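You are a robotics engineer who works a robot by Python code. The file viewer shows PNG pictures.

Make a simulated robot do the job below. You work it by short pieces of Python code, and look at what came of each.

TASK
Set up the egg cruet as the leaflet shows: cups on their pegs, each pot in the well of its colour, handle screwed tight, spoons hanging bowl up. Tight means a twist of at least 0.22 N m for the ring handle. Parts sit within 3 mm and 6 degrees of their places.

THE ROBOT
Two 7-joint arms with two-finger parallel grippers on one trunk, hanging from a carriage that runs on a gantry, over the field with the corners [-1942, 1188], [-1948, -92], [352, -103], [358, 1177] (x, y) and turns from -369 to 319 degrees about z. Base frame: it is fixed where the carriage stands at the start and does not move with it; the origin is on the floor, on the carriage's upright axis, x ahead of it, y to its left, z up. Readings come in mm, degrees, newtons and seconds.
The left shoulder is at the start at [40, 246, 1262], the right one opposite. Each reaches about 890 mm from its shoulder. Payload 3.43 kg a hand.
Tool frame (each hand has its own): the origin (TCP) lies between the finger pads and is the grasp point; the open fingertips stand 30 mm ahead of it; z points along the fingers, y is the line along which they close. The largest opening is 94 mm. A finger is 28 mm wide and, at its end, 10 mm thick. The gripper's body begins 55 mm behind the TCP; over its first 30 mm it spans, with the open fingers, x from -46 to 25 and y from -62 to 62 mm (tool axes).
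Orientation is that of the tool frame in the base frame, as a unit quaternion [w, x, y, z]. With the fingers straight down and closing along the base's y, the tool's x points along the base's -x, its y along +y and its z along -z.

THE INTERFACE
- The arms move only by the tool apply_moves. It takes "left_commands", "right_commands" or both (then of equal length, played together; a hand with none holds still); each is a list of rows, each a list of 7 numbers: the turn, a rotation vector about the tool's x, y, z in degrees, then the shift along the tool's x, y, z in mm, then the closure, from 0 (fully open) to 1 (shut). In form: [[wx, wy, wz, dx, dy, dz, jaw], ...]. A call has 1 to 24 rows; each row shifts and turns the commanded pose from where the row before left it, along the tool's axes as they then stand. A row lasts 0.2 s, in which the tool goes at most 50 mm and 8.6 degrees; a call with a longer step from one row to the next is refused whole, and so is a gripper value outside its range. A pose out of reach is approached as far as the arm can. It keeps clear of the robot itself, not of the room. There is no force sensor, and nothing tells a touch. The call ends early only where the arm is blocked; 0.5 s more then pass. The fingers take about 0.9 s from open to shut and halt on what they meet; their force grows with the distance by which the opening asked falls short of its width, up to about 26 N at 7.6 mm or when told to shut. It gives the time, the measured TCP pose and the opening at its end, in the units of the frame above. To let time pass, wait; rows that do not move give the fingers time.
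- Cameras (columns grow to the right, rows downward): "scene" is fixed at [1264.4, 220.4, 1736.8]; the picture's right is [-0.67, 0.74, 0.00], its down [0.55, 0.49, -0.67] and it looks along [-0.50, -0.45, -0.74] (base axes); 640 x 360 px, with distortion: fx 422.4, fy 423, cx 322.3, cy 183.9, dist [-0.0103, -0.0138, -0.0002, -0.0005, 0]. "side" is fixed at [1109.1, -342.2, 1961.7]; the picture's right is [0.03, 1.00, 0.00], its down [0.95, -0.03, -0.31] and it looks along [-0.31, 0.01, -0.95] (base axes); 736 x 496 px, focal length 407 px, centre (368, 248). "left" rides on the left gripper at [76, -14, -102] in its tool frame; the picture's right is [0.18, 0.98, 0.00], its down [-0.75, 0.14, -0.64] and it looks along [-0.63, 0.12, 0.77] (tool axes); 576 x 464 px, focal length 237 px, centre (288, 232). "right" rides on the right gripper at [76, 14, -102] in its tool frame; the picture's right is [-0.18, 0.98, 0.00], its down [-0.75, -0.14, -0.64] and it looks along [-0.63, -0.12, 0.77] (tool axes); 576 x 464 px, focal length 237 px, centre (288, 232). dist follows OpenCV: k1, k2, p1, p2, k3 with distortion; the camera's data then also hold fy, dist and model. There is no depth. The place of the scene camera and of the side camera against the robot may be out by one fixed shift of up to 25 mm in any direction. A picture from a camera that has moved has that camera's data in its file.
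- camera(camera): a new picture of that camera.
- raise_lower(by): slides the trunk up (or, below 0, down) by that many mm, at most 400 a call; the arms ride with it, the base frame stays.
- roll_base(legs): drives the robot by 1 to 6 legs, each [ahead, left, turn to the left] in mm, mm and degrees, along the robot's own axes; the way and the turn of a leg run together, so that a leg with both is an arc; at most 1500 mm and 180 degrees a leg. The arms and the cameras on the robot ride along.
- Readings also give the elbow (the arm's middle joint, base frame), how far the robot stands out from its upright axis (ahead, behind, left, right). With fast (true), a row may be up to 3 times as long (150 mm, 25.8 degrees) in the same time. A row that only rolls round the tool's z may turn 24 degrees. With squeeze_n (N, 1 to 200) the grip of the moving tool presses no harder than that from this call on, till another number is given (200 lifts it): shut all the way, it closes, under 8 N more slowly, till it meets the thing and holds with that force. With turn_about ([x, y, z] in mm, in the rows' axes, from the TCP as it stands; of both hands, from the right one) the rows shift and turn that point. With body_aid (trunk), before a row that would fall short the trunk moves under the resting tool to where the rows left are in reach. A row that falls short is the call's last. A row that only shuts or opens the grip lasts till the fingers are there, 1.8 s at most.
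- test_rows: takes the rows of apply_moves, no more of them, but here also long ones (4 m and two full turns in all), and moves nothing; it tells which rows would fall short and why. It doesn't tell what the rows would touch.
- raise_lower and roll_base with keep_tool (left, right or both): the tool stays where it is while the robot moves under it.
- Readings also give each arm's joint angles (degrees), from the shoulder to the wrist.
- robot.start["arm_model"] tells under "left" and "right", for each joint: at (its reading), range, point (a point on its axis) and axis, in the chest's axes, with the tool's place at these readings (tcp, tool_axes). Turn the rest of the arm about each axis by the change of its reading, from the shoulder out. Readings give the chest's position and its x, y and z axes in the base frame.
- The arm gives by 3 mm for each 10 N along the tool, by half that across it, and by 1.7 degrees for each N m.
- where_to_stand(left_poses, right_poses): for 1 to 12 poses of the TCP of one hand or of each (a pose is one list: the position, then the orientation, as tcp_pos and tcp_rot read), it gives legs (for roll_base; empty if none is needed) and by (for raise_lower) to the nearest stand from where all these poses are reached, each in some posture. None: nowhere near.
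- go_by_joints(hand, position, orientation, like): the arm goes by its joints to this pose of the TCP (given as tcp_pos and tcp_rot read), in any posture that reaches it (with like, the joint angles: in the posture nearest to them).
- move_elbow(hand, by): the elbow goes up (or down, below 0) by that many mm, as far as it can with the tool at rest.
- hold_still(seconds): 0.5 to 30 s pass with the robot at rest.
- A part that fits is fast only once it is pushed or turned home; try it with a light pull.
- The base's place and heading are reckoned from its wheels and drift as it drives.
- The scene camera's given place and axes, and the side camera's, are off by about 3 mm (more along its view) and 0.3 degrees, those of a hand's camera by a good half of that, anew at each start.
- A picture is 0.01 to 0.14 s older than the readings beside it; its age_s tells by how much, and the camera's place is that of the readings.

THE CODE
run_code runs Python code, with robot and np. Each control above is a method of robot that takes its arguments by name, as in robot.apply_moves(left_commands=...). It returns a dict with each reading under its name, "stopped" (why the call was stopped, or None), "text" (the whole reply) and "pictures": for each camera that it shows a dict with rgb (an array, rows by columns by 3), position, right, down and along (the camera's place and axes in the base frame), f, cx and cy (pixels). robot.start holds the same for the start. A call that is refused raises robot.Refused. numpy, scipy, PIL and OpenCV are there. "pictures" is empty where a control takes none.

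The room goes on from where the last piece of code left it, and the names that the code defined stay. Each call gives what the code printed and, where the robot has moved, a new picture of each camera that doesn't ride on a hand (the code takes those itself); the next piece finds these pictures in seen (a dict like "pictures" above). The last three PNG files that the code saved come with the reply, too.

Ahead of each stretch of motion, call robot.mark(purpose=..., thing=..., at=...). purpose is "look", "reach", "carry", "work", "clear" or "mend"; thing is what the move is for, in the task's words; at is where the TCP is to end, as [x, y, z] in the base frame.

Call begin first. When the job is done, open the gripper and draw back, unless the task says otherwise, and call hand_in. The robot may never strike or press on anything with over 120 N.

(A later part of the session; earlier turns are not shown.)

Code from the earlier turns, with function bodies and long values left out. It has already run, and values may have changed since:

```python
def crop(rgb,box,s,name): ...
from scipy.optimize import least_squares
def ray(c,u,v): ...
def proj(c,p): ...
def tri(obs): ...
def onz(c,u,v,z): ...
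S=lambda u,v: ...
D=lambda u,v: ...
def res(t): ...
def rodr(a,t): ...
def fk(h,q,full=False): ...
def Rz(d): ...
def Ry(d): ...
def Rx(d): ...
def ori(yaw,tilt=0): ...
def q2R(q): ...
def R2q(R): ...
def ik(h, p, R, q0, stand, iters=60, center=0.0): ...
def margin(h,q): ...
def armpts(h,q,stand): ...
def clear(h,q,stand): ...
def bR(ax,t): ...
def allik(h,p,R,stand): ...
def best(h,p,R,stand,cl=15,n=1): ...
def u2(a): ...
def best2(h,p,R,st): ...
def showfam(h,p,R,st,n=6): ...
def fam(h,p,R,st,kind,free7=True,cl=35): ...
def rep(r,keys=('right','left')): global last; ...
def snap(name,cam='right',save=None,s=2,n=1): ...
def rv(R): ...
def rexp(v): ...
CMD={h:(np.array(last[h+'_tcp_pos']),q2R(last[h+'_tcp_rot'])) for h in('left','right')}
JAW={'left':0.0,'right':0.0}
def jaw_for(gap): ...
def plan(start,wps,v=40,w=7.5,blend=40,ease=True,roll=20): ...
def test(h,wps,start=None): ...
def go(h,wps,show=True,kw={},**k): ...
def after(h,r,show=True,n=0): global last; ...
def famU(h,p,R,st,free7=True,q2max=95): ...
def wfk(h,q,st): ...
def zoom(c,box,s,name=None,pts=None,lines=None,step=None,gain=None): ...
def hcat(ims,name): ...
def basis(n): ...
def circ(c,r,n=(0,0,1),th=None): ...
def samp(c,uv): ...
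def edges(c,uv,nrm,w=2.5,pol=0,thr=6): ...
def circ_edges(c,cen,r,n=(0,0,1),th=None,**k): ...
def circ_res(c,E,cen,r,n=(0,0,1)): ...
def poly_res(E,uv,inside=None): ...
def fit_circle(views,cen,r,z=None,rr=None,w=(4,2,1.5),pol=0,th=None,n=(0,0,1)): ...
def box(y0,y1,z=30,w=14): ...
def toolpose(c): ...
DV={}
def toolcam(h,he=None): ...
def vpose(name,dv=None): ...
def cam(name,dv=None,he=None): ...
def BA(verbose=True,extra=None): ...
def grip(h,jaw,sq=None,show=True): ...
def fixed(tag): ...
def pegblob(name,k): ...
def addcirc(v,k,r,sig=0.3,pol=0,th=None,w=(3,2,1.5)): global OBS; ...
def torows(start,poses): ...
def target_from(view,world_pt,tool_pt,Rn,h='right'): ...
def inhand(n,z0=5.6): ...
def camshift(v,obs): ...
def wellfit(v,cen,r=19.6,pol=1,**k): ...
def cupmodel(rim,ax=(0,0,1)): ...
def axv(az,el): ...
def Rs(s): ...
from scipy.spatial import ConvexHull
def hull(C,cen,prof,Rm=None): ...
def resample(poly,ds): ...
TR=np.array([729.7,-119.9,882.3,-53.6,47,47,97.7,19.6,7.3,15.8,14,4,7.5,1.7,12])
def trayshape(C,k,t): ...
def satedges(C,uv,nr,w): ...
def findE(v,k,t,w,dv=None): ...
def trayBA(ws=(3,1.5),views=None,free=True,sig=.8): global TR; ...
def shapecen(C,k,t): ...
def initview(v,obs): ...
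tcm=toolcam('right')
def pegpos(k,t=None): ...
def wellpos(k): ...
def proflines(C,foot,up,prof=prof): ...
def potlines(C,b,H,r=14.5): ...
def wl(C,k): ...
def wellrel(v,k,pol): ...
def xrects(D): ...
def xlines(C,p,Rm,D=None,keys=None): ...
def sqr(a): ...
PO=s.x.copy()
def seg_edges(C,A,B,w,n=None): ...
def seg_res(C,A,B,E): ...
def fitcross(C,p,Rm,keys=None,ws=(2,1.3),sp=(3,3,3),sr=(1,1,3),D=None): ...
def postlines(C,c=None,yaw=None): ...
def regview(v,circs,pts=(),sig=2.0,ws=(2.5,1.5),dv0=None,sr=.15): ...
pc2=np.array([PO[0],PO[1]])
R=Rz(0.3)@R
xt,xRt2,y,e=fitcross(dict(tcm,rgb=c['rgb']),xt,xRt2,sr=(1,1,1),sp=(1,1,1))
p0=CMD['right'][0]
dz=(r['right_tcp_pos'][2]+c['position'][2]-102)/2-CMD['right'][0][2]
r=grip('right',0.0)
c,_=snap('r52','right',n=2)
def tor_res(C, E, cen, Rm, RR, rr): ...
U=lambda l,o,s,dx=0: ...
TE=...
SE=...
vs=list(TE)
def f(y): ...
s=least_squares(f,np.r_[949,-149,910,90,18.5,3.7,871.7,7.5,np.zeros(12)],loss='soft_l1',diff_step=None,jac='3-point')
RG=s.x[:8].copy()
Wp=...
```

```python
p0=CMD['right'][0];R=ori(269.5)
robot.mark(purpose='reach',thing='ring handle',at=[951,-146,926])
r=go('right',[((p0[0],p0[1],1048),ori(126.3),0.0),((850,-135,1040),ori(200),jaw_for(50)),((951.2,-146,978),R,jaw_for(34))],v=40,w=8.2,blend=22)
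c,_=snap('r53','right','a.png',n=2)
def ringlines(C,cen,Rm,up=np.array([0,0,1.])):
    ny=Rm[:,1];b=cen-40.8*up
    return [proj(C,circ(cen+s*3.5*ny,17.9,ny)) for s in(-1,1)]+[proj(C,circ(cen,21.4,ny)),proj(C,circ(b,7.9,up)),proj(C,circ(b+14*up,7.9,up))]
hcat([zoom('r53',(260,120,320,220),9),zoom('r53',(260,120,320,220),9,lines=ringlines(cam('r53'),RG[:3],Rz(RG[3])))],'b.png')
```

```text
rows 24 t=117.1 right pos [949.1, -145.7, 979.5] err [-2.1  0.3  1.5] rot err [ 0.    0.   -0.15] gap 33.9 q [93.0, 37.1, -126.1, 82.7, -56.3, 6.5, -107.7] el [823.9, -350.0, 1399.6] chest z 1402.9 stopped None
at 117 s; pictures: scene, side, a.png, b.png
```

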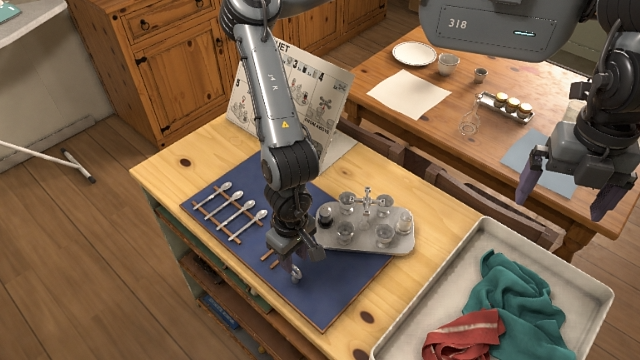

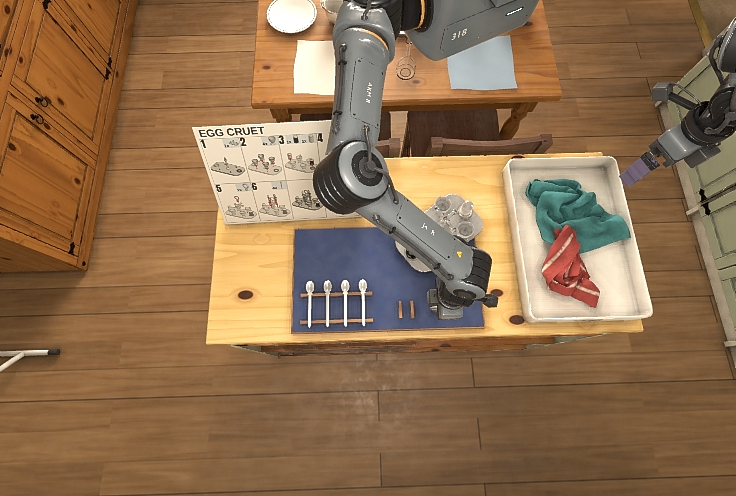

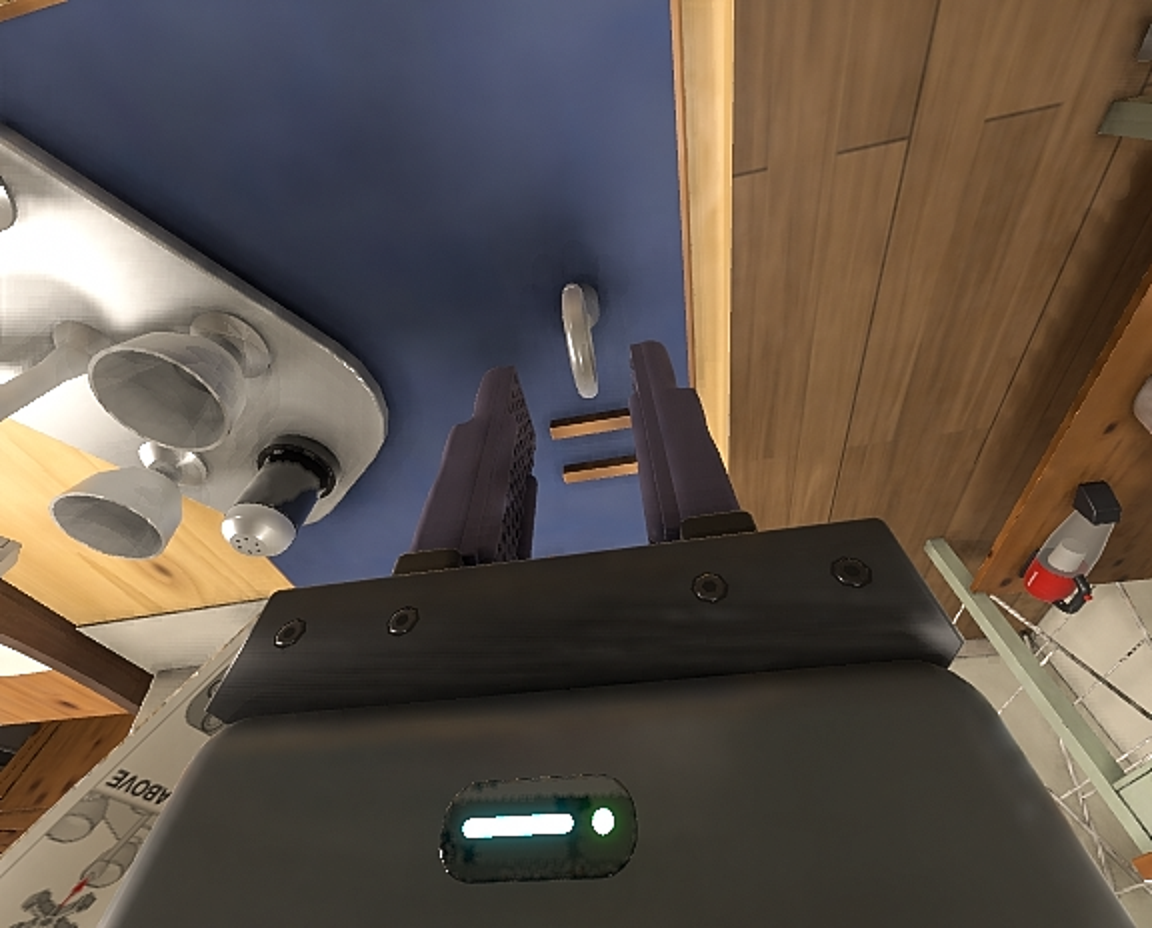

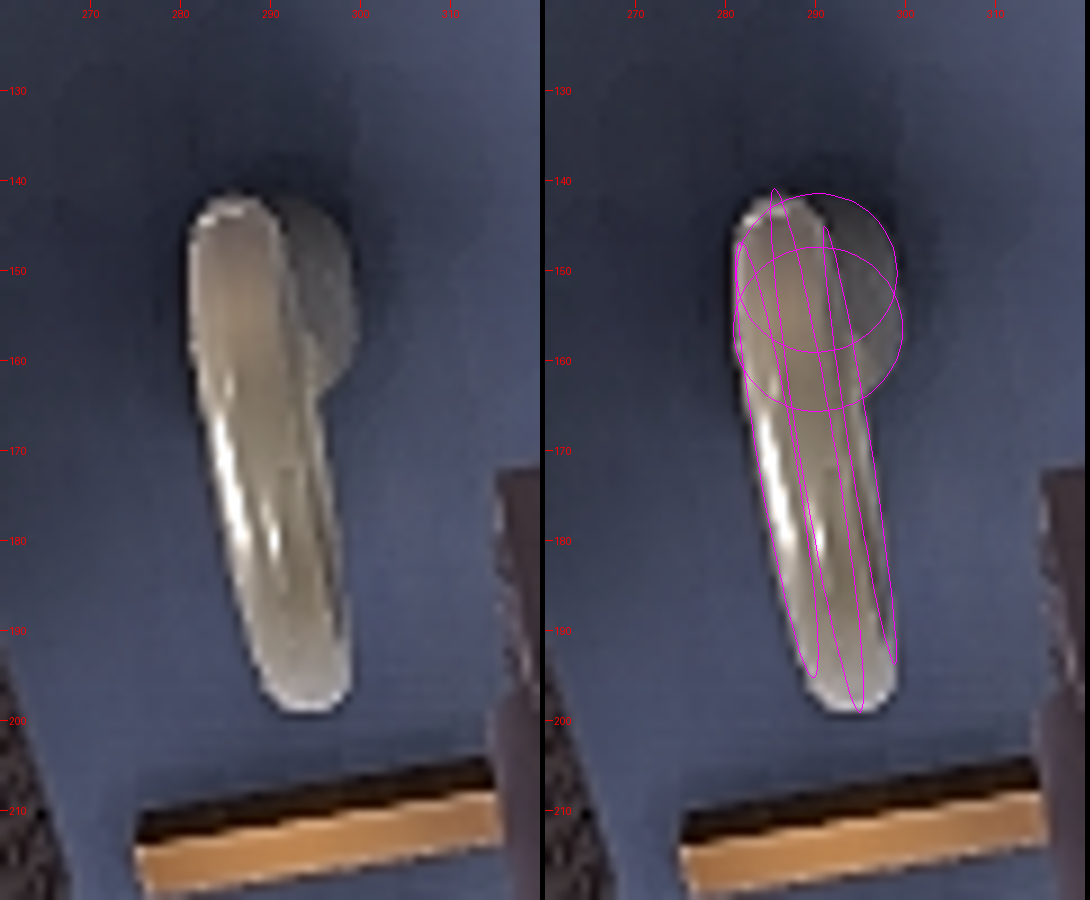

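```python
_t=np.radians(np.arange(0,360,6.));_p=np.radians(np.arange(0,360,15.))
TORP=np.array([[(17.9+3.5*np.cos(b))*np.cos(a),3.5*np.sin(b),(17.9+3.5*np.cos(b))*np.sin(a)] for a in _t for b in _p])
def torhull(C,cen,Rm):
    uv=proj(C,TORP@Rm.T+cen);i=ConvexHull(uv).vertices;return uv[np.r_[i,i[0]]]
def fittor(C,cen,Rm,sp=(3,3,.7),ws=(2,1.3)):
    y=np.zeros(4)
    for w in ws:
        uv,nr=resample(torhull(C,cen+y[:3],Rz(y[3])@Rm),1.5);E=edges(C,uv,nr,w=w,pol=-1)
        s=least_squares(lambda y:np.r_[poly_res(E,torhull(C,cen+y[:3],Rz(y[3])@Rm))/.7,y/np.r_[sp,2]],y,loss='soft_l1',f_scale=.5,jac='3-point');y=s.x
    return cen+y[:3],y,np.median(np.abs(s.fun))
rc_,y,e=fittor(cam('r53'),RG[:3],Rz(RG[3]),sp=(3,3,.2));print(rc_,y,e)
T=target_from('r53',rc_,[0,0,13.5],R);print(T)
r=go('right',[((T[0],T[1],950),R,jaw_for(26)),(T,R)],v=18,blend=8)
c,_=snap('r54','right',n=2)
p,Rv=vpose('r54');z=p[2]-912.5
rt,y,e=fittor(dict(tcm,rgb=c['rgb']),np.array([0,0,z]),np.eye(3),sp=(3,3,.7));print(z,rt,y,e)
zoom('r54',(250,150,330,260),9,'b.png',lines=[torhull(tcm,rt,Rz(y[3]))]+ringlines(tcm,rt,np.eye(3),np.array([0,0,-1.]))[3:])
```

```text
[ 951.13 -146.37  912.44] [-0.06 -0.39 -0.01  0.3 ] 0.2934795113318542
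[ 952.02 -146.27  924.96]
rows 5 t=118.6 right pos [951.1, -145.5, 925.0] err [-0.92  0.77  0.04] rot err [-0.16  0.    0.26] gap 26.0 q [86.5, 34.0, -126.9, 76.0, -51.5, 5.8, -109.8] el [821.6, -333.7, 1365.3] chest z 1402.9 stopped None
12.778548293180393 [-0.24  0.05 13.25] [-0.24  0.05  0.47 -0.32] 0.22301426033714727
at 119 s; pictures: scene, side, b.png
```

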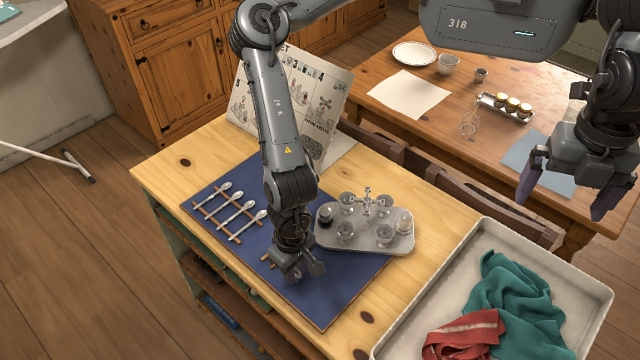

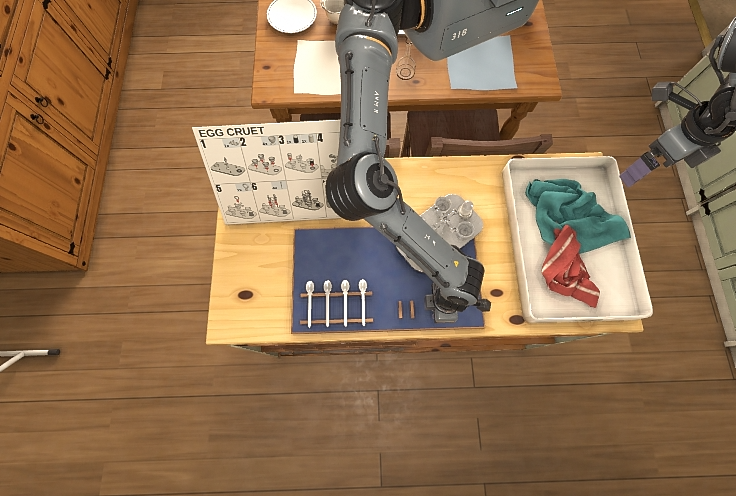

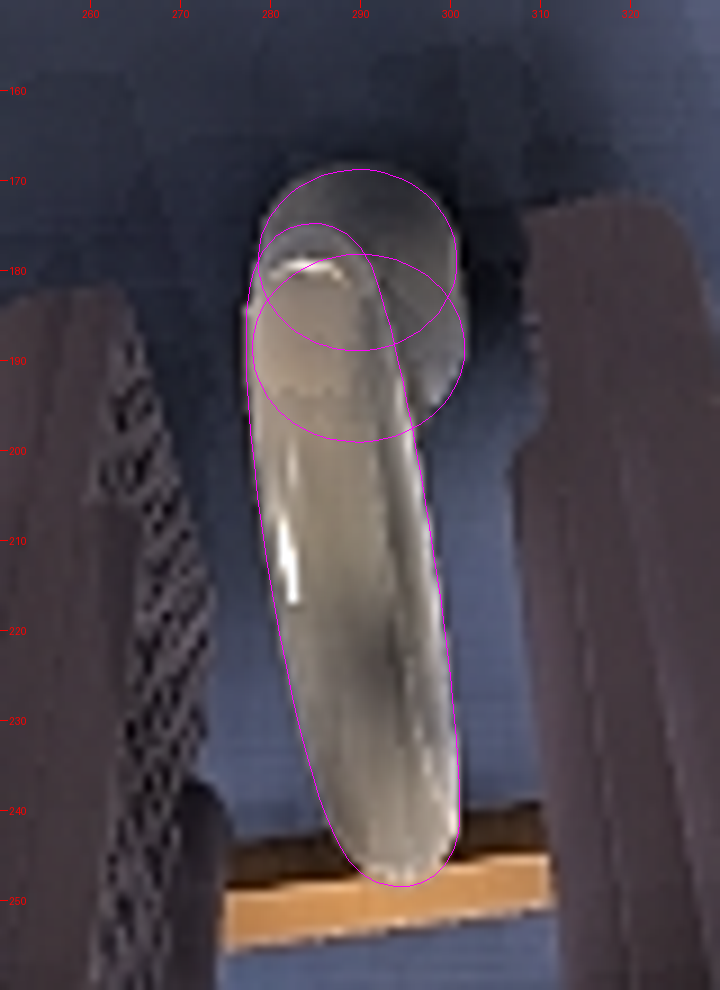

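```python
r=grip('right',1.0)
c,_=snap('r55','right',n=2)
robot.mark(purpose='carry',thing='ring handle',at=[730,-120,1046])
r=go('right',[(T+[0,0,20],R)],v=10)
c,_=snap('r56','right',n=2)
assert r['right_finger_gap']>3
R=ori(352);Th=np.array([*pc2,1061])+[0.8,1,0]-R@[6,24,0]
Wp=[((945,-146,1005),ori(275)),((800,-150,1068),ori(330)),(Th,R)]
t=test('right',Wp);print(t);assert 'every row' in t
r=go('right',Wp,v=38,w=8.2,blend=35)
c,_=snap('r57','right','a.png',n=2)
ln=[torhull(tcm,rt,np.eye(3))]+ringlines(tcm,rt,np.eye(3),np.array([0,0,-1.]))[3:4]
hcat([zoom(v,(265,155,315,215),9,lines=ln) for v in('r55','r56','r57')],'b.png')
```

```text
rows 1 t=119.3 right pos [951.1, -145.6, 925.0] err [-0.92  0.67  0.04] rot err [-0.16  0.    0.26] gap 10.4 q [86.5, 34.0, -126.9, 76.0, -51.5, 5.8, -109.8] el [822.5, -336.4, 1365.7] chest z 1402.9 stopped None
rows 4 t=120.5 right pos [951.2, -146.4, 946.1] err [-0.82 -0.13  1.14] rot err [-0.08  0.08  0.26] gap 10.4 q [88.9, 35.3, -126.3, 78.7, -53.5, 5.9, -109.3] el [823.7, -340.7, 1377.4] chest z 1402.9 stopped None
every row is in reach
rows 14 t=123.8 right pos [731.1, -143.5, 1061.3] err [-2.16  0.39  0.3 ] rot err [ 0.11 -0.12 -0.02] gap 10.4 q [106.6, 42.2, -126.7, 132.5, -62.8, -7.4, -152.6] el [811.1, -384.4, 1462.1] chest z 1402.5 stopped None
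at 124 s; pictures: scene, side, a.png, b.png
```

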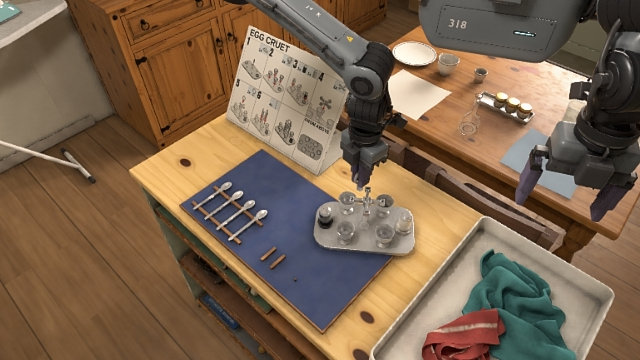

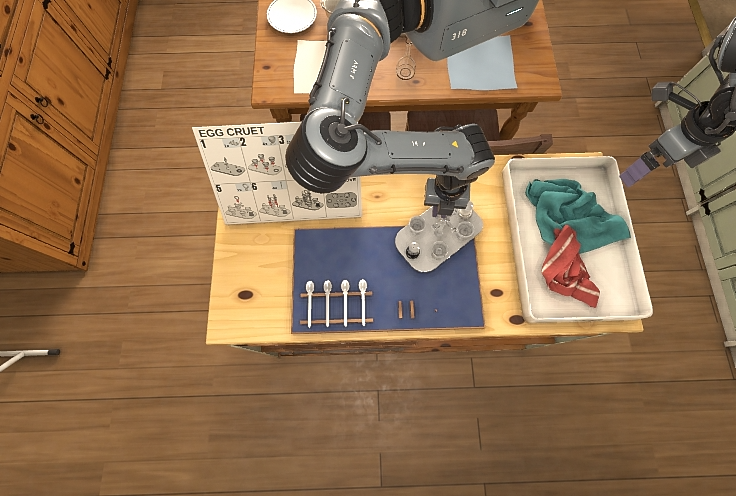

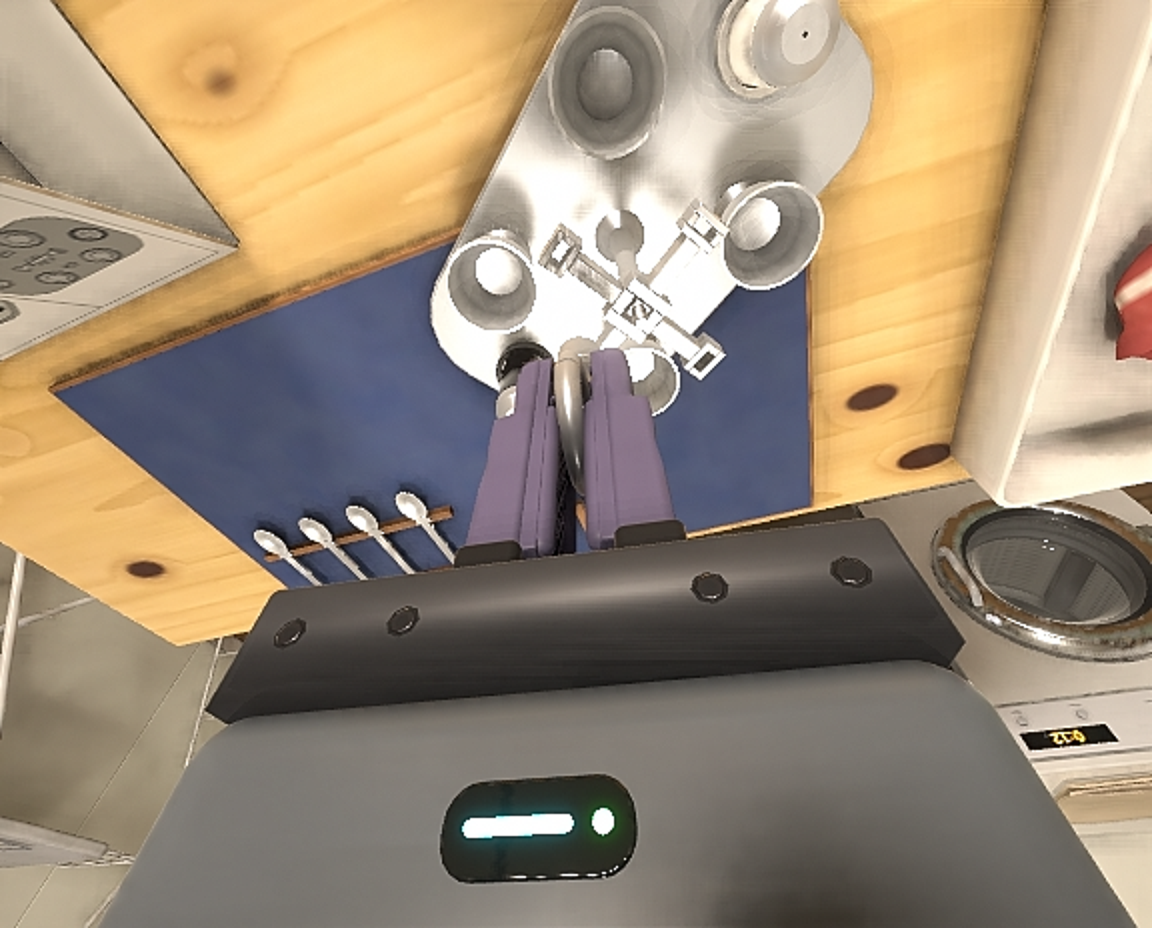

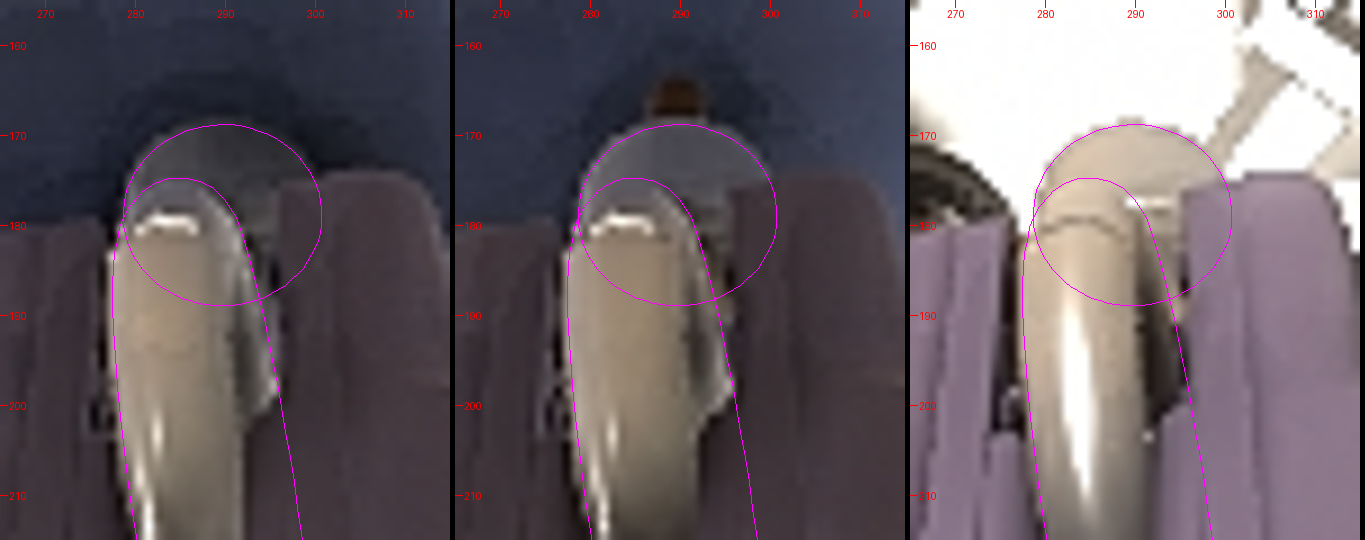

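```python
XW=np.array([PO[0],PO[1],985.6]);XR=Rz(TR[3])
C=cam('r57')
xp,xR,y,e=fitcross(C,XW,XR,keys=['hub','hole','f0','s0','f1','s1','f2','s2','f3','s3'],ws=(3,2,1.3),sp=(3,3,1.0),sr=(.5,.5,2));print(xp,y,e)
hcat([zoom('r57',(295,135,345,185),13,gain=1),zoom('r57',(295,135,345,185),13,gain=1,lines=xlines(C,xp,xR)+postlines(C,xp[:2])[:2])],'a.png')
zoom('r57',(215,0,425,200),5,'b.png',lines=xlines(C,xp,xR)+[proj(C,circ(pegpos(k)+[0,0,48.2]+xp-XW,22.5)) for k in 'ABC']+[proj(C,circ(TR[:3]+xp-XW,13.94))])
```

```text
[ 731.54 -120.38  985.4 ] [ 1.69 -0.09 -0.2   0.11 -0.07 -0.34] 0.44954657361157535
at 124 s; pictures: a.png, b.png
```

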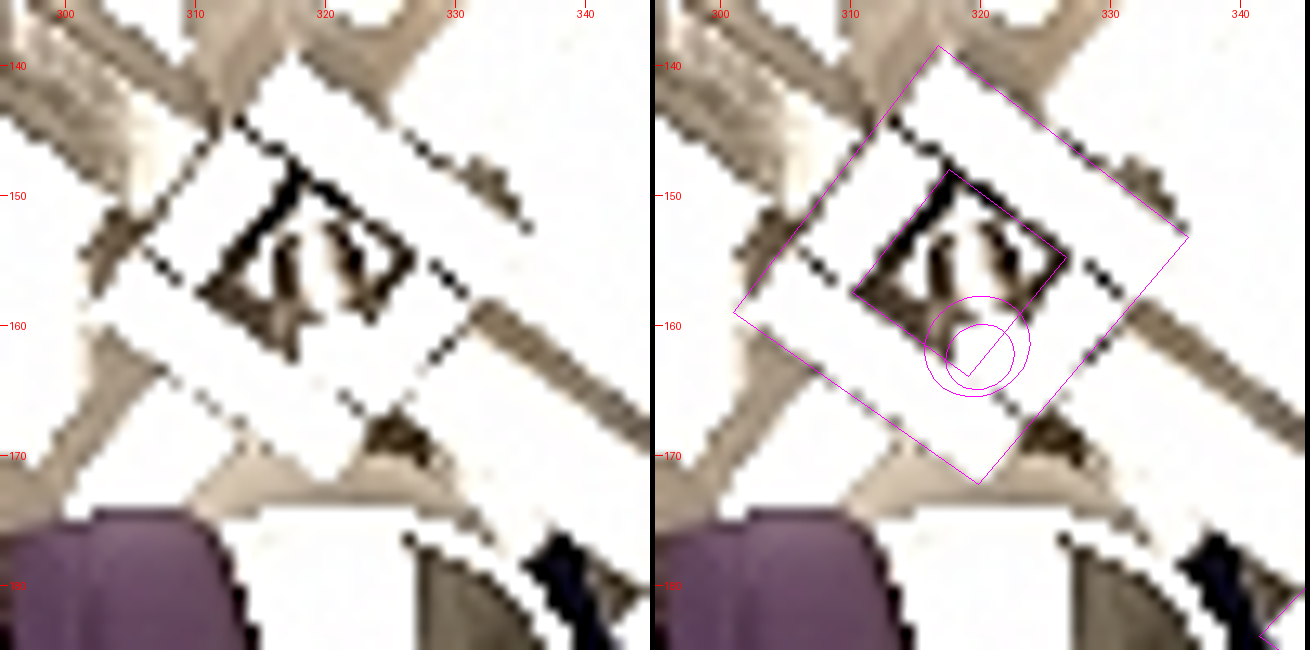

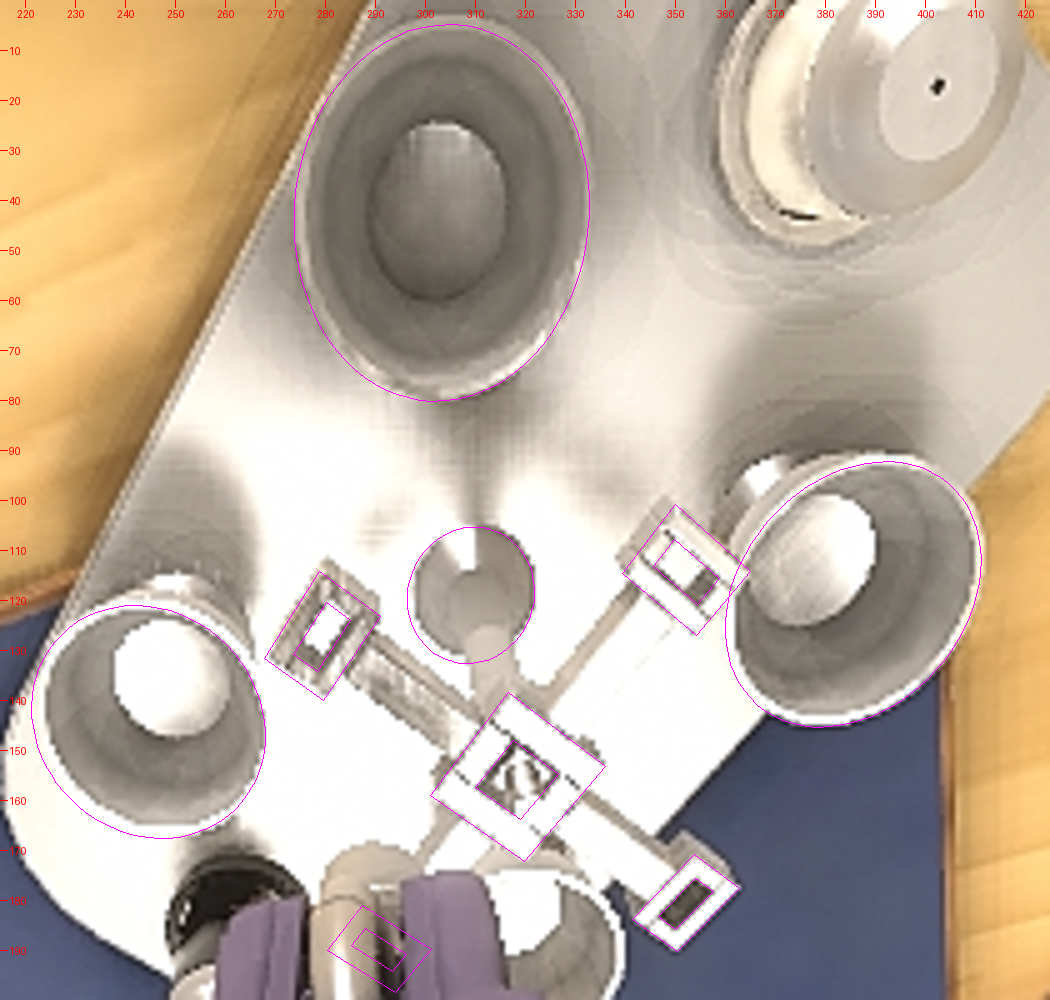

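```python
sb=np.array([-0.2,-0.1,54.0])
T=target_from('r57',[xp[0],xp[1]+0.15,xp[2]],sb,R);print(T)
r=go('right',[(T+[0,0,20],R),(T+[0,0,14.5],R)],v=10,blend=3)
def rackcheck(name,n=2,keys=None,save=True,dz=1.0):
    c,_=snap(name,'right',n=n);C=cam(name)
    xp,xR,y,e=fitcross(C,XW+XOFF,XR,keys=keys or ['f0','s0','f1','s1','f2','s2','f3','s3'],ws=(3,2,1.3),sp=(3,3,dz),sr=(.5,.5,2))
    p,Rv=vpose(name);print('rack',xp,y,round(e,2),'rack centre in tool',Rv.T@(xp-p))
    if save: zoom(name,(215,105,365,240),7,'b.png',lines=xlines(C,xp,xR))
    return xp,xR
XOFF=np.array([1.5,0,0])
xp,xR=rackcheck('r58')
```

```text
[ 732.71 -120.06 1039.23]
rows 5 t=125.3 right pos [730.7, -120.0, 1054.2] err [-2.01  0.06  0.47] rot err [ 0.11 -0.12 -0.15] gap 10.4 q [104.5, 37.7, -125.2, 129.4, -62.3, -7.1, -150.7] el [817.2, -356.9, 1455.0] chest z 1402.5 stopped None
rack [ 732.09 -120.57  983.92] [ 0.73 -0.28 -1.68  0.76 -2.35  1.11] 0.46 rack centre in tool [-0.67 -0.46 70.71]
at 125 s; pictures: scene, side, b.png
```

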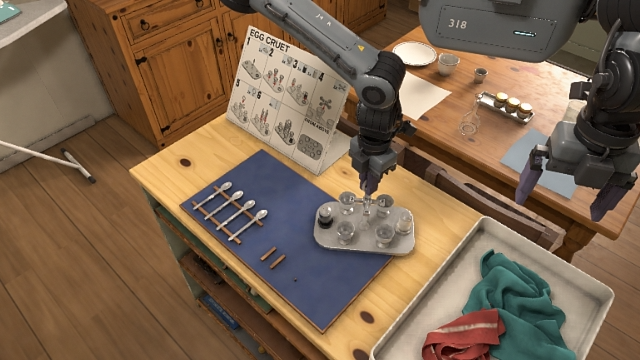

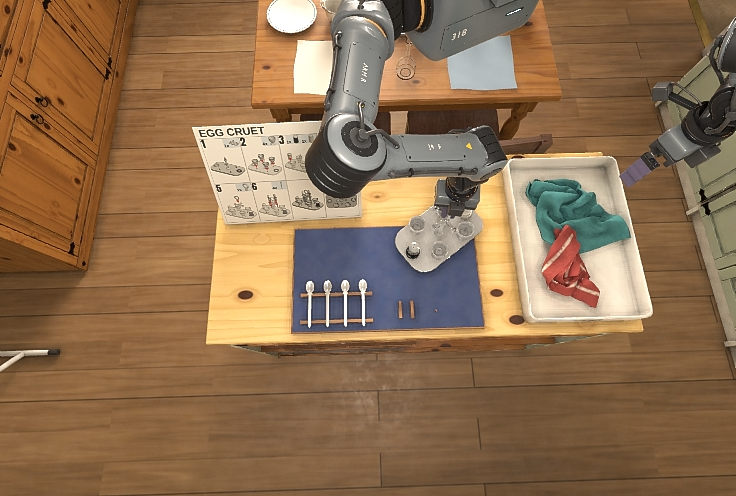

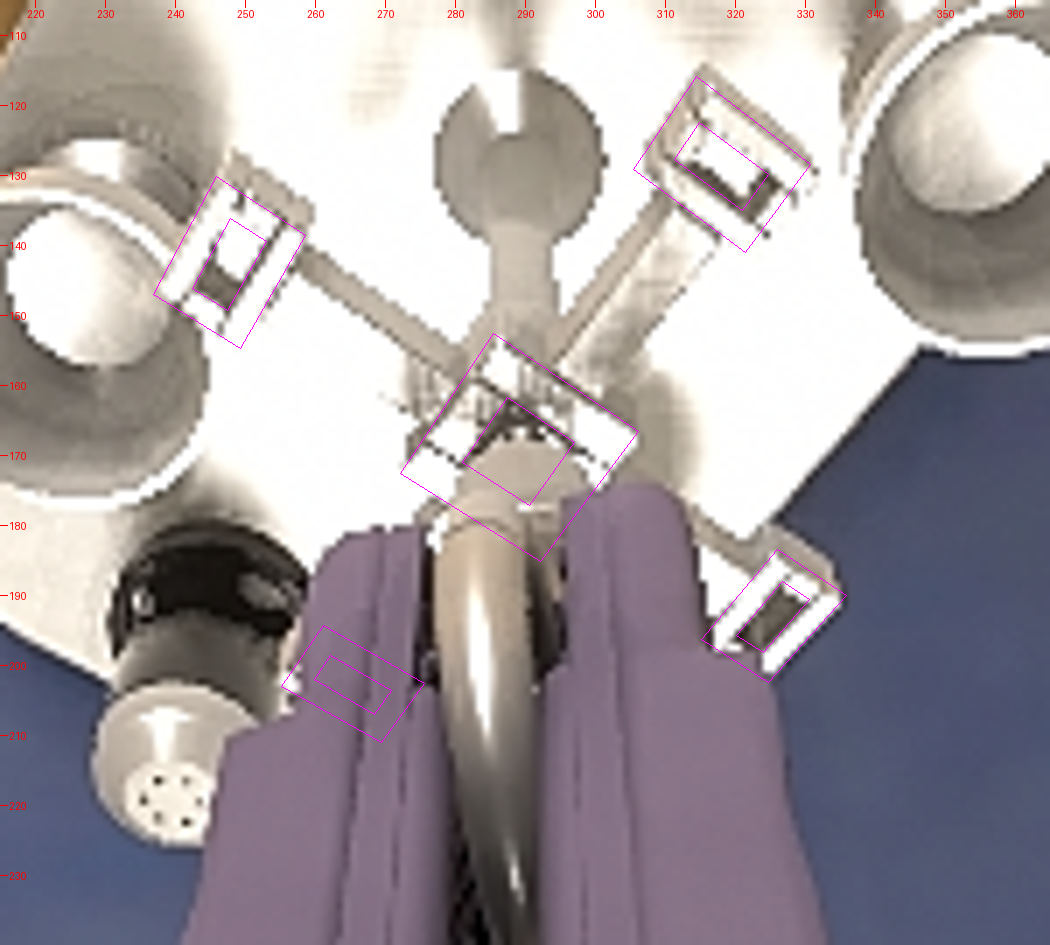

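```python
DV['r57']=np.r_[-1.69,0.09-0.15,0.2,0,0,0]
C=cam('r57');REF=[]
for k in 'ABC':
    x,e,Es=fit_circle([C],pegpos(k)+[0,0,48.2],20.7,z=931.2,pol=1,w=(1.5,1.2));print(k,x,e,pegpos(k));REF.append((x[:3],x[3],1,None))
x,e,Es=fit_circle([C],TR[:3],13.94,z=TR[2],pol=1,w=(1.5,1.2));print(x,e);REF.append((x[:3],x[3],1,None))
salt_top=onz(C,402.4,17.3,940.2);print(salt_top,wellpos('W'))
Es=regview('r58',REF,dv0=np.r_[-1.5,0,0,0,0,0],sr=.1,ws=(2.5,1.5,1.2))
p,Rv=vpose('r58');print('stud in tool',Rv.T@(np.r_[pc2,997]-p))
C=cam('r58');zoom('r58',(190,0,400,200),5,'b.png',lines=xlines(C,XW,XR)+[proj(C,circ(a,b)) for a,b,_,_ in REF],pts=[proj(C,salt_top)])
```

```text
A [ 664.22 -109.75  931.2    21.3 ] 0.12744162236799852 [ 664.71 -110.35  882.98]
B [ 719.72 -184.24  931.2    21.05] 0.1503015303325331 [ 720.1  -185.66  882.98]
C [739.45 -54.62 931.2   21.19] 0.09929516184675677 [740.27 -54.78 882.98]
[ 729.48 -119.29  882.98   13.47] 0.15133282724002697
[671.55 -41.37 940.2 ] [672.45 -41.72 882.98]
r58 dv [-1.64  0.07 -0.58  0.02  0.02  0.  ] [0.18, 0.19, 0.15, 0.2] []
stud in tool [-0.06 -0.34 57.05]
at 125 s; pictures: b.png
```

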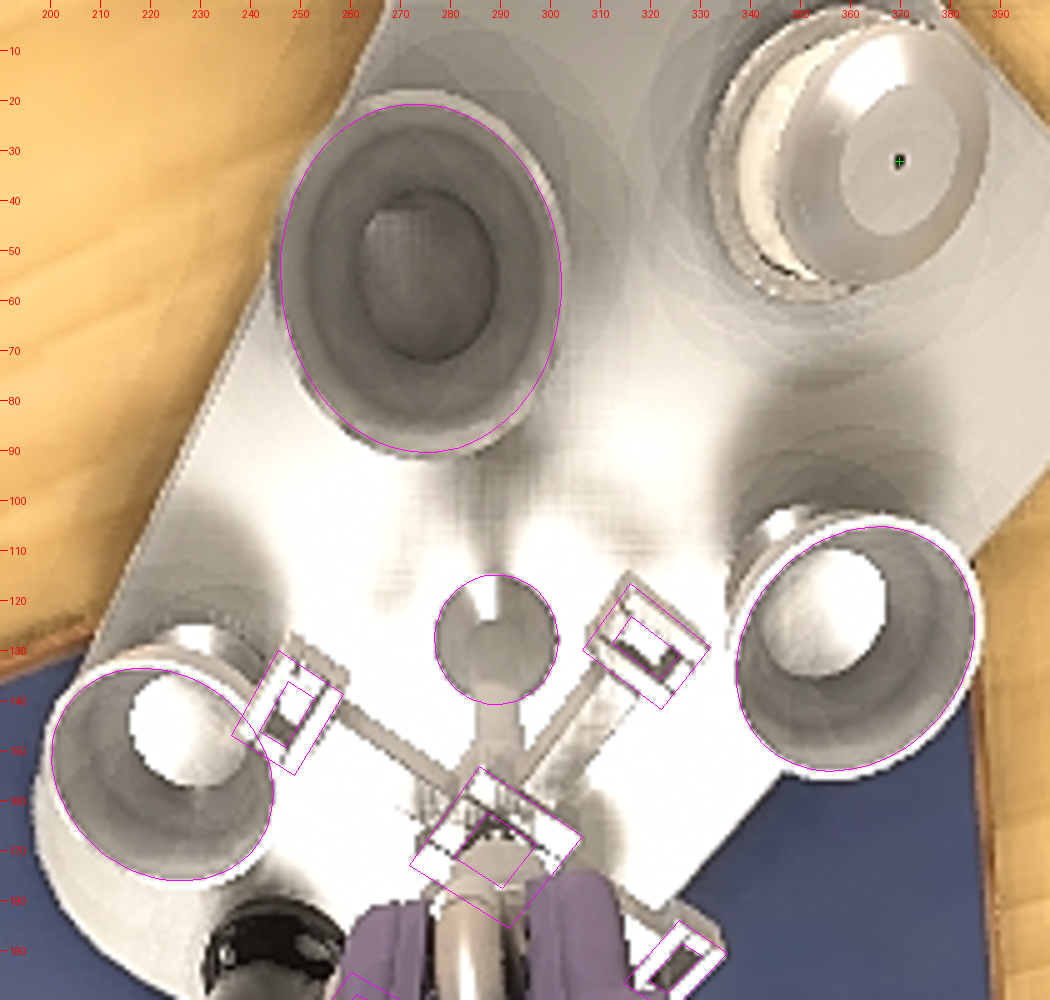

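```python
SALT=salt_top
def regv(name,n=2,dv0=(-1.6,0,0,0,0,0),refs=None):
    c,_=snap(name,'right',n=n);c['contact']=True
    C=cam(name,np.array(dv0,float));ok=[]
    for rf in (refs or REF):
        u=proj(C,rf[0])
        if 20<u[0]<556 and 15<u[1]<175: ok.append(rf)
    regview(name,ok,dv0=dv0,sr=.15,ws=(3,1.5,1.2))
    p,Rv=vpose(name);print('  TCP',p,'cmd',CMD['right'][0],'stud in tool',Rv.T@(np.r_[pc2,997]-p));return p
p0=CMD['right'][0].copy()
r=go('right',[(p0+[0,0,-7],R)],v=3)
p=regv('r59')
ln=[torhull(tcm,rt,np.eye(3))]+ringlines(tcm,rt,np.eye(3),np.array([0,0,-1.]))[3:4]
hcat([zoom(v,(265,150,315,215),9,lines=ln) for v in('r58','r59')],'b.png')
```

```text
rows 4 t=126.3 right pos [731.0, -121.4, 1047.6] err [-1.71 -1.34  0.87] rot err [ 0.11 -0.12 -0.15] gap 10.4 q [103.6, 37.5, -125.5, 128.8, -61.9, -7.9, -151.2] el [816.9, -355.0, 1451.6] chest z 1402.5 stopped None
r59 dv [-1.17  0.06 -0.02  0.03  0.1   0.01] [0.19, 0.18, 0.17, 0.21] []
  TCP [ 730.22 -120.5  1047.6 ] cmd [ 732.71 -120.06 1046.73] stud in tool [ 0.34  0.06 50.6 ]
at 126 s; pictures: scene, side, b.png
```

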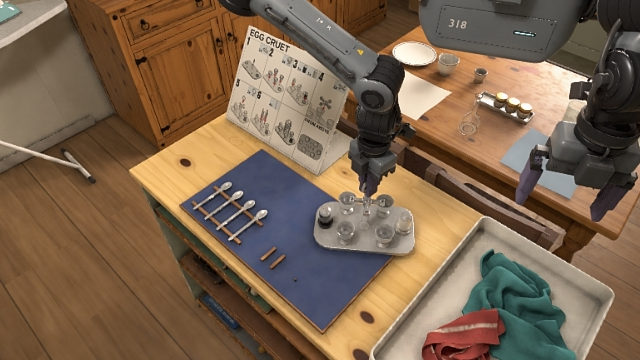

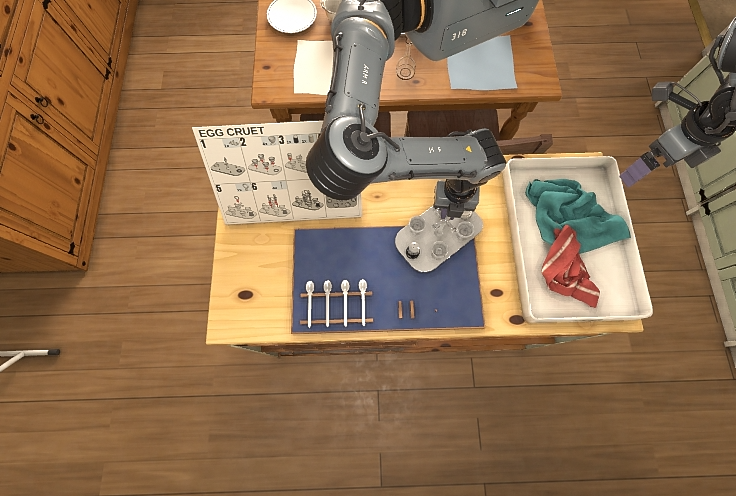

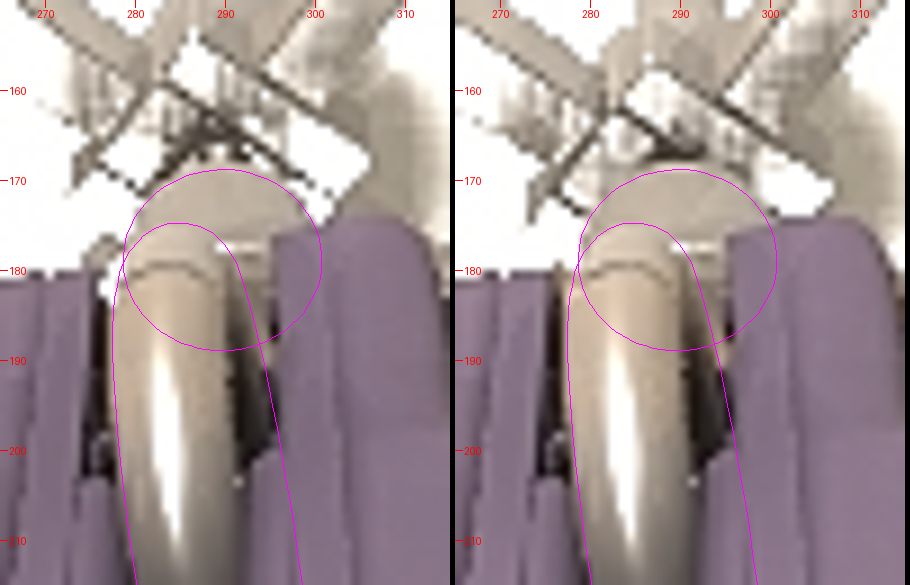

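```python
robot.mark(purpose='work',thing='ring handle',at=[731,-120,1040])
p0=CMD['right'][0].copy()
r=go('right',[(p0+[0,0,-3],R)],v=3)
p=regv('r60')
hcat([zoom(v,(265,150,315,215),9,lines=ln) for v in('r59','r60')],'b.png')
print(r['text'][r['text'].find('right joints'):][:80])
```

```text
rows 3 t=127.1 right pos [731.5, -119.9, 1044.3] err [-1.21  0.16  0.57] rot err [ 0.11 -0.12 -0.15] gap 10.4 q [103.1, 37.3, -125.6, 128.5, -61.7, -8.3, -151.3] el [817.3, -354.7, 1449.5] chest z 1402.5 stopped None
r60 dv [-0.83 -0.   -0.32  0.05  0.05  0.04] [0.11, 0.11, 0.1, 0.2] []
  TCP [ 730.04 -119.5  1044.29] cmd [ 732.71 -120.06 1043.73] stud in tool [ 0.05 -0.91 47.29]
right joints allow a turn about the tool's z of: [320.0, -20.0]
trunk travel lef
at 127 s; pictures: scene, side, b.png
```

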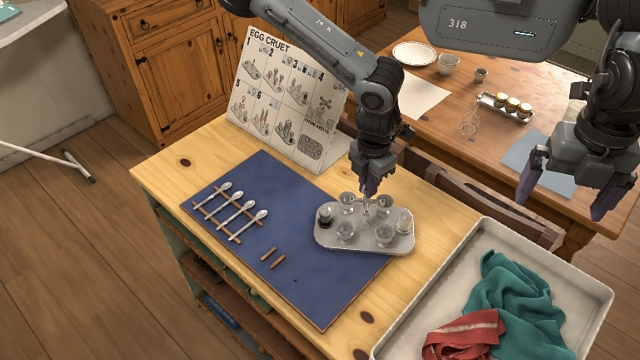

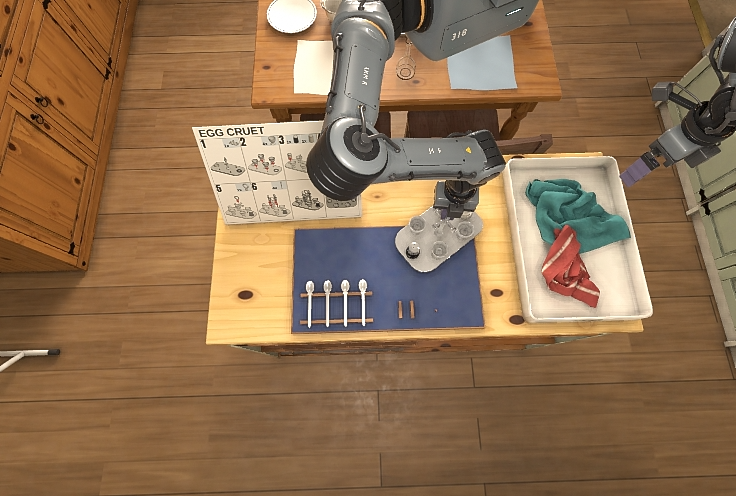

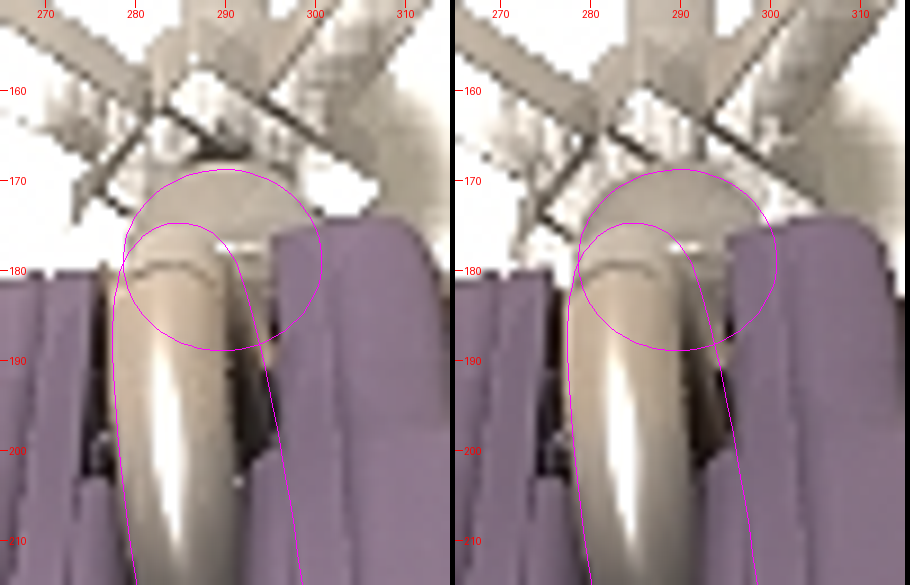

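```python
p0=CMD['right'][0].copy()
r=go('right',[(p0+[-0.1,-0.2,-3],R)],v=3)
p=regv('r61')
hcat([zoom(v,(265,150,315,215),9,lines=ln) for v in('r60','r61')],'b.png')
```

```text
rows 3 t=127.8 right pos [731.6, -119.9, 1044.3] err [-1.01  0.36  3.57] rot err [ 0.11 -0.12 -0.15] gap 10.4 q [103.0, 37.3, -125.6, 128.4, -61.6, -8.3, -151.4] el [817.5, -356.6, 1448.5] chest z 1402.6 stopped None
r61 dv [-0.94  0.   -0.33  0.06  0.05  0.06] [0.12, 0.15, 0.15, 0.2] []
  TCP [ 730.05 -119.56 1044.3 ] cmd [ 732.61 -120.26 1040.73] stud in tool [ 0.04 -0.88 47.3 ]
at 128 s; pictures: scene, side, b.png
```

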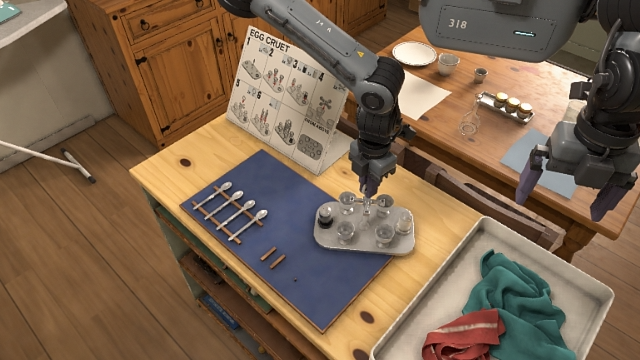

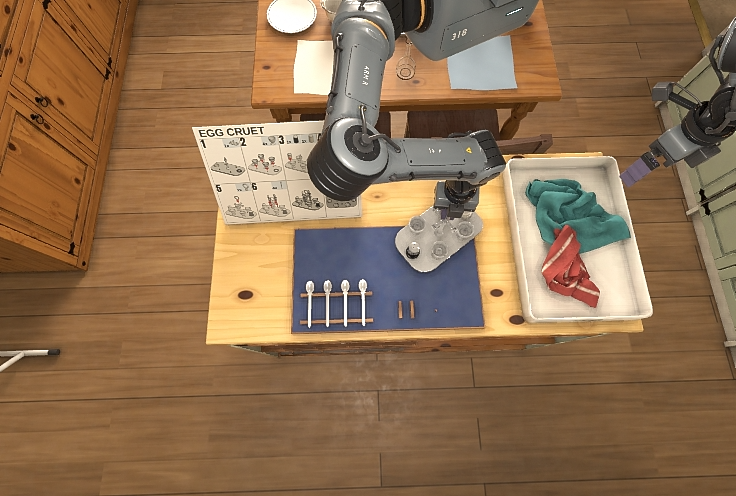

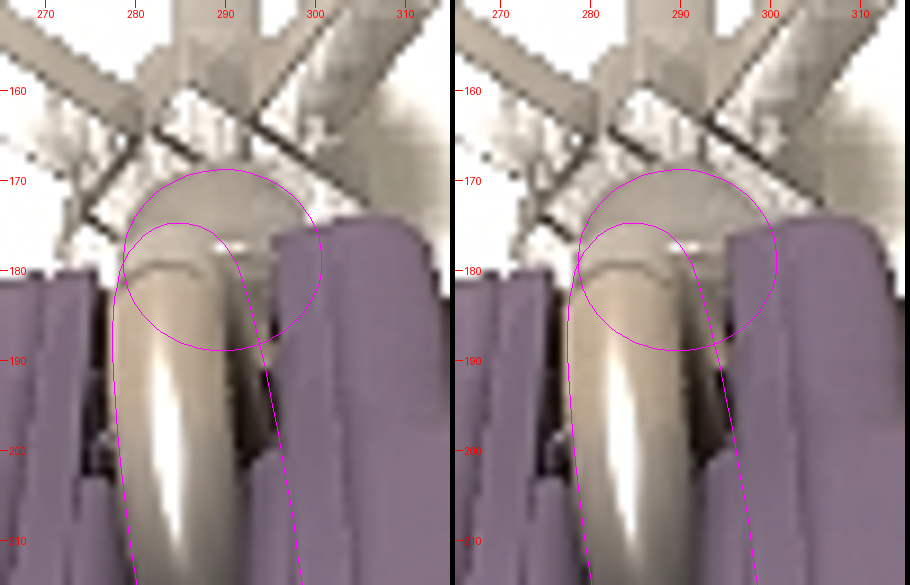

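```python
def regview2(v,circs,dv0,ws=(3,1.5,1.2),pr=(3,3,3,.15,.15,3)):
    dv=np.array(dv0,float);pr=np.array(pr)
    for w in ws:
        C=cam(v,dv);Es=[circ_edges(C,c_,r_,w=w,pol=pol,th=th) for c_,r_,pol,th in circs]
        f=lambda d:np.concatenate([circ_res(cam(v,d),E,c_,r_) for (c_,r_,_,_),E in zip(circs,Es) if len(E)]+[d/pr])
        s=least_squares(f,dv,loss='soft_l1',f_scale=0.4);dv=s.x
    DV[v]=dv;return [round(float(np.median(np.abs(circ_res(cam(v),E,c_,r_)))),2) for (c_,r_,_,_),E in zip(circs,Es) if len(E)]
REFD=(pegpos('D')+[-0.5,0.6,48.2],21.2,1,None);REF=REF[:4]+[REFD]
def regv(name,n=2,dv0=(-1.0,0,-0.3,0,0,0),img=None):
    c,_=snap(name,'right',n=n);c['contact']=True
    C=cam(name,np.array(dv0,float));ok=[]
    for rf in REF:
        u=proj(C,rf[0])
        if 20<u[0]<556 and 15<u[1]<175: ok.append(rf)
    e=regview2(name,ok,dv0)
    p,Rv=vpose(name);yw=lambda M:np.degrees(np.arctan2(-M[1,0],-M[0,0]))%360
    print('  TCP on tray',p,'cmd',CMD['right'][0],'yaw cmd %.2f read %.2f vs tray %.2f'%(yw(CMD['right'][1]),yw(c['T'][1]),yw(Rv)),'dv',DV[name],e)
    if img: C=cam(name);zoom(name,(170,0,410,250),4,img,lines=xlines(C,XW,XR)+[proj(C,circ(a,b)) for a,b,_,_ in ok])
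    return p
def roll(deg,dz=0,step=15,shift=(0,0),jaw=None,show=True):
    h='right';p,R=CMD[h];n=max(1,int(np.ceil(abs(deg)/step)));j=JAW[h] if jaw is None else jaw
    sp=np.ones(n+(1 if n>2 else 0))
    if n>2: sp[0]=sp[-1]=0.5
    s=np.cumsum(sp)/sp.sum()
    poses=[(p+np.r_[shift,dz]*t,R@Rz(deg*t),j) for t in s]
    rows=torows((p,R),poses)
    r=robot.apply_moves(right_commands=rows);CMD[h]=poses[-1][:2];JAW[h]=j
    if r['stopped'] or 'short' in r['text']: print('!!',r['text'])
    after(h,r,show,len(rows));return r
try:
    r=roll(90,dz=0,step=12)
except robot.Refused as e: print(e)
p=regv('r62',img='a.png')
```

```text
rows 9 t=130.0 right pos [731.0, -120.4, 1044.0] err [-1.61 -0.14  3.27] rot err [ 0.06 -0.25  0.46] gap 10.4 q [98.5, 39.6, -119.5, 128.5, -67.0, -9.5, -62.4] el [819.1, -365.3, 1425.9] chest z 1400.1 stopped None
  TCP on tray [ 730.37 -119.96 1044.34] cmd [ 732.61 -120.26 1040.73] yaw cmd 262.00 read 262.43 vs tray 262.68 dv [-0.83  0.22  0.28 -0.02  0.07  0.25] [0.28, 0.22, 0.51, 0.23]
at 130 s; pictures: scene, side, a.png
```

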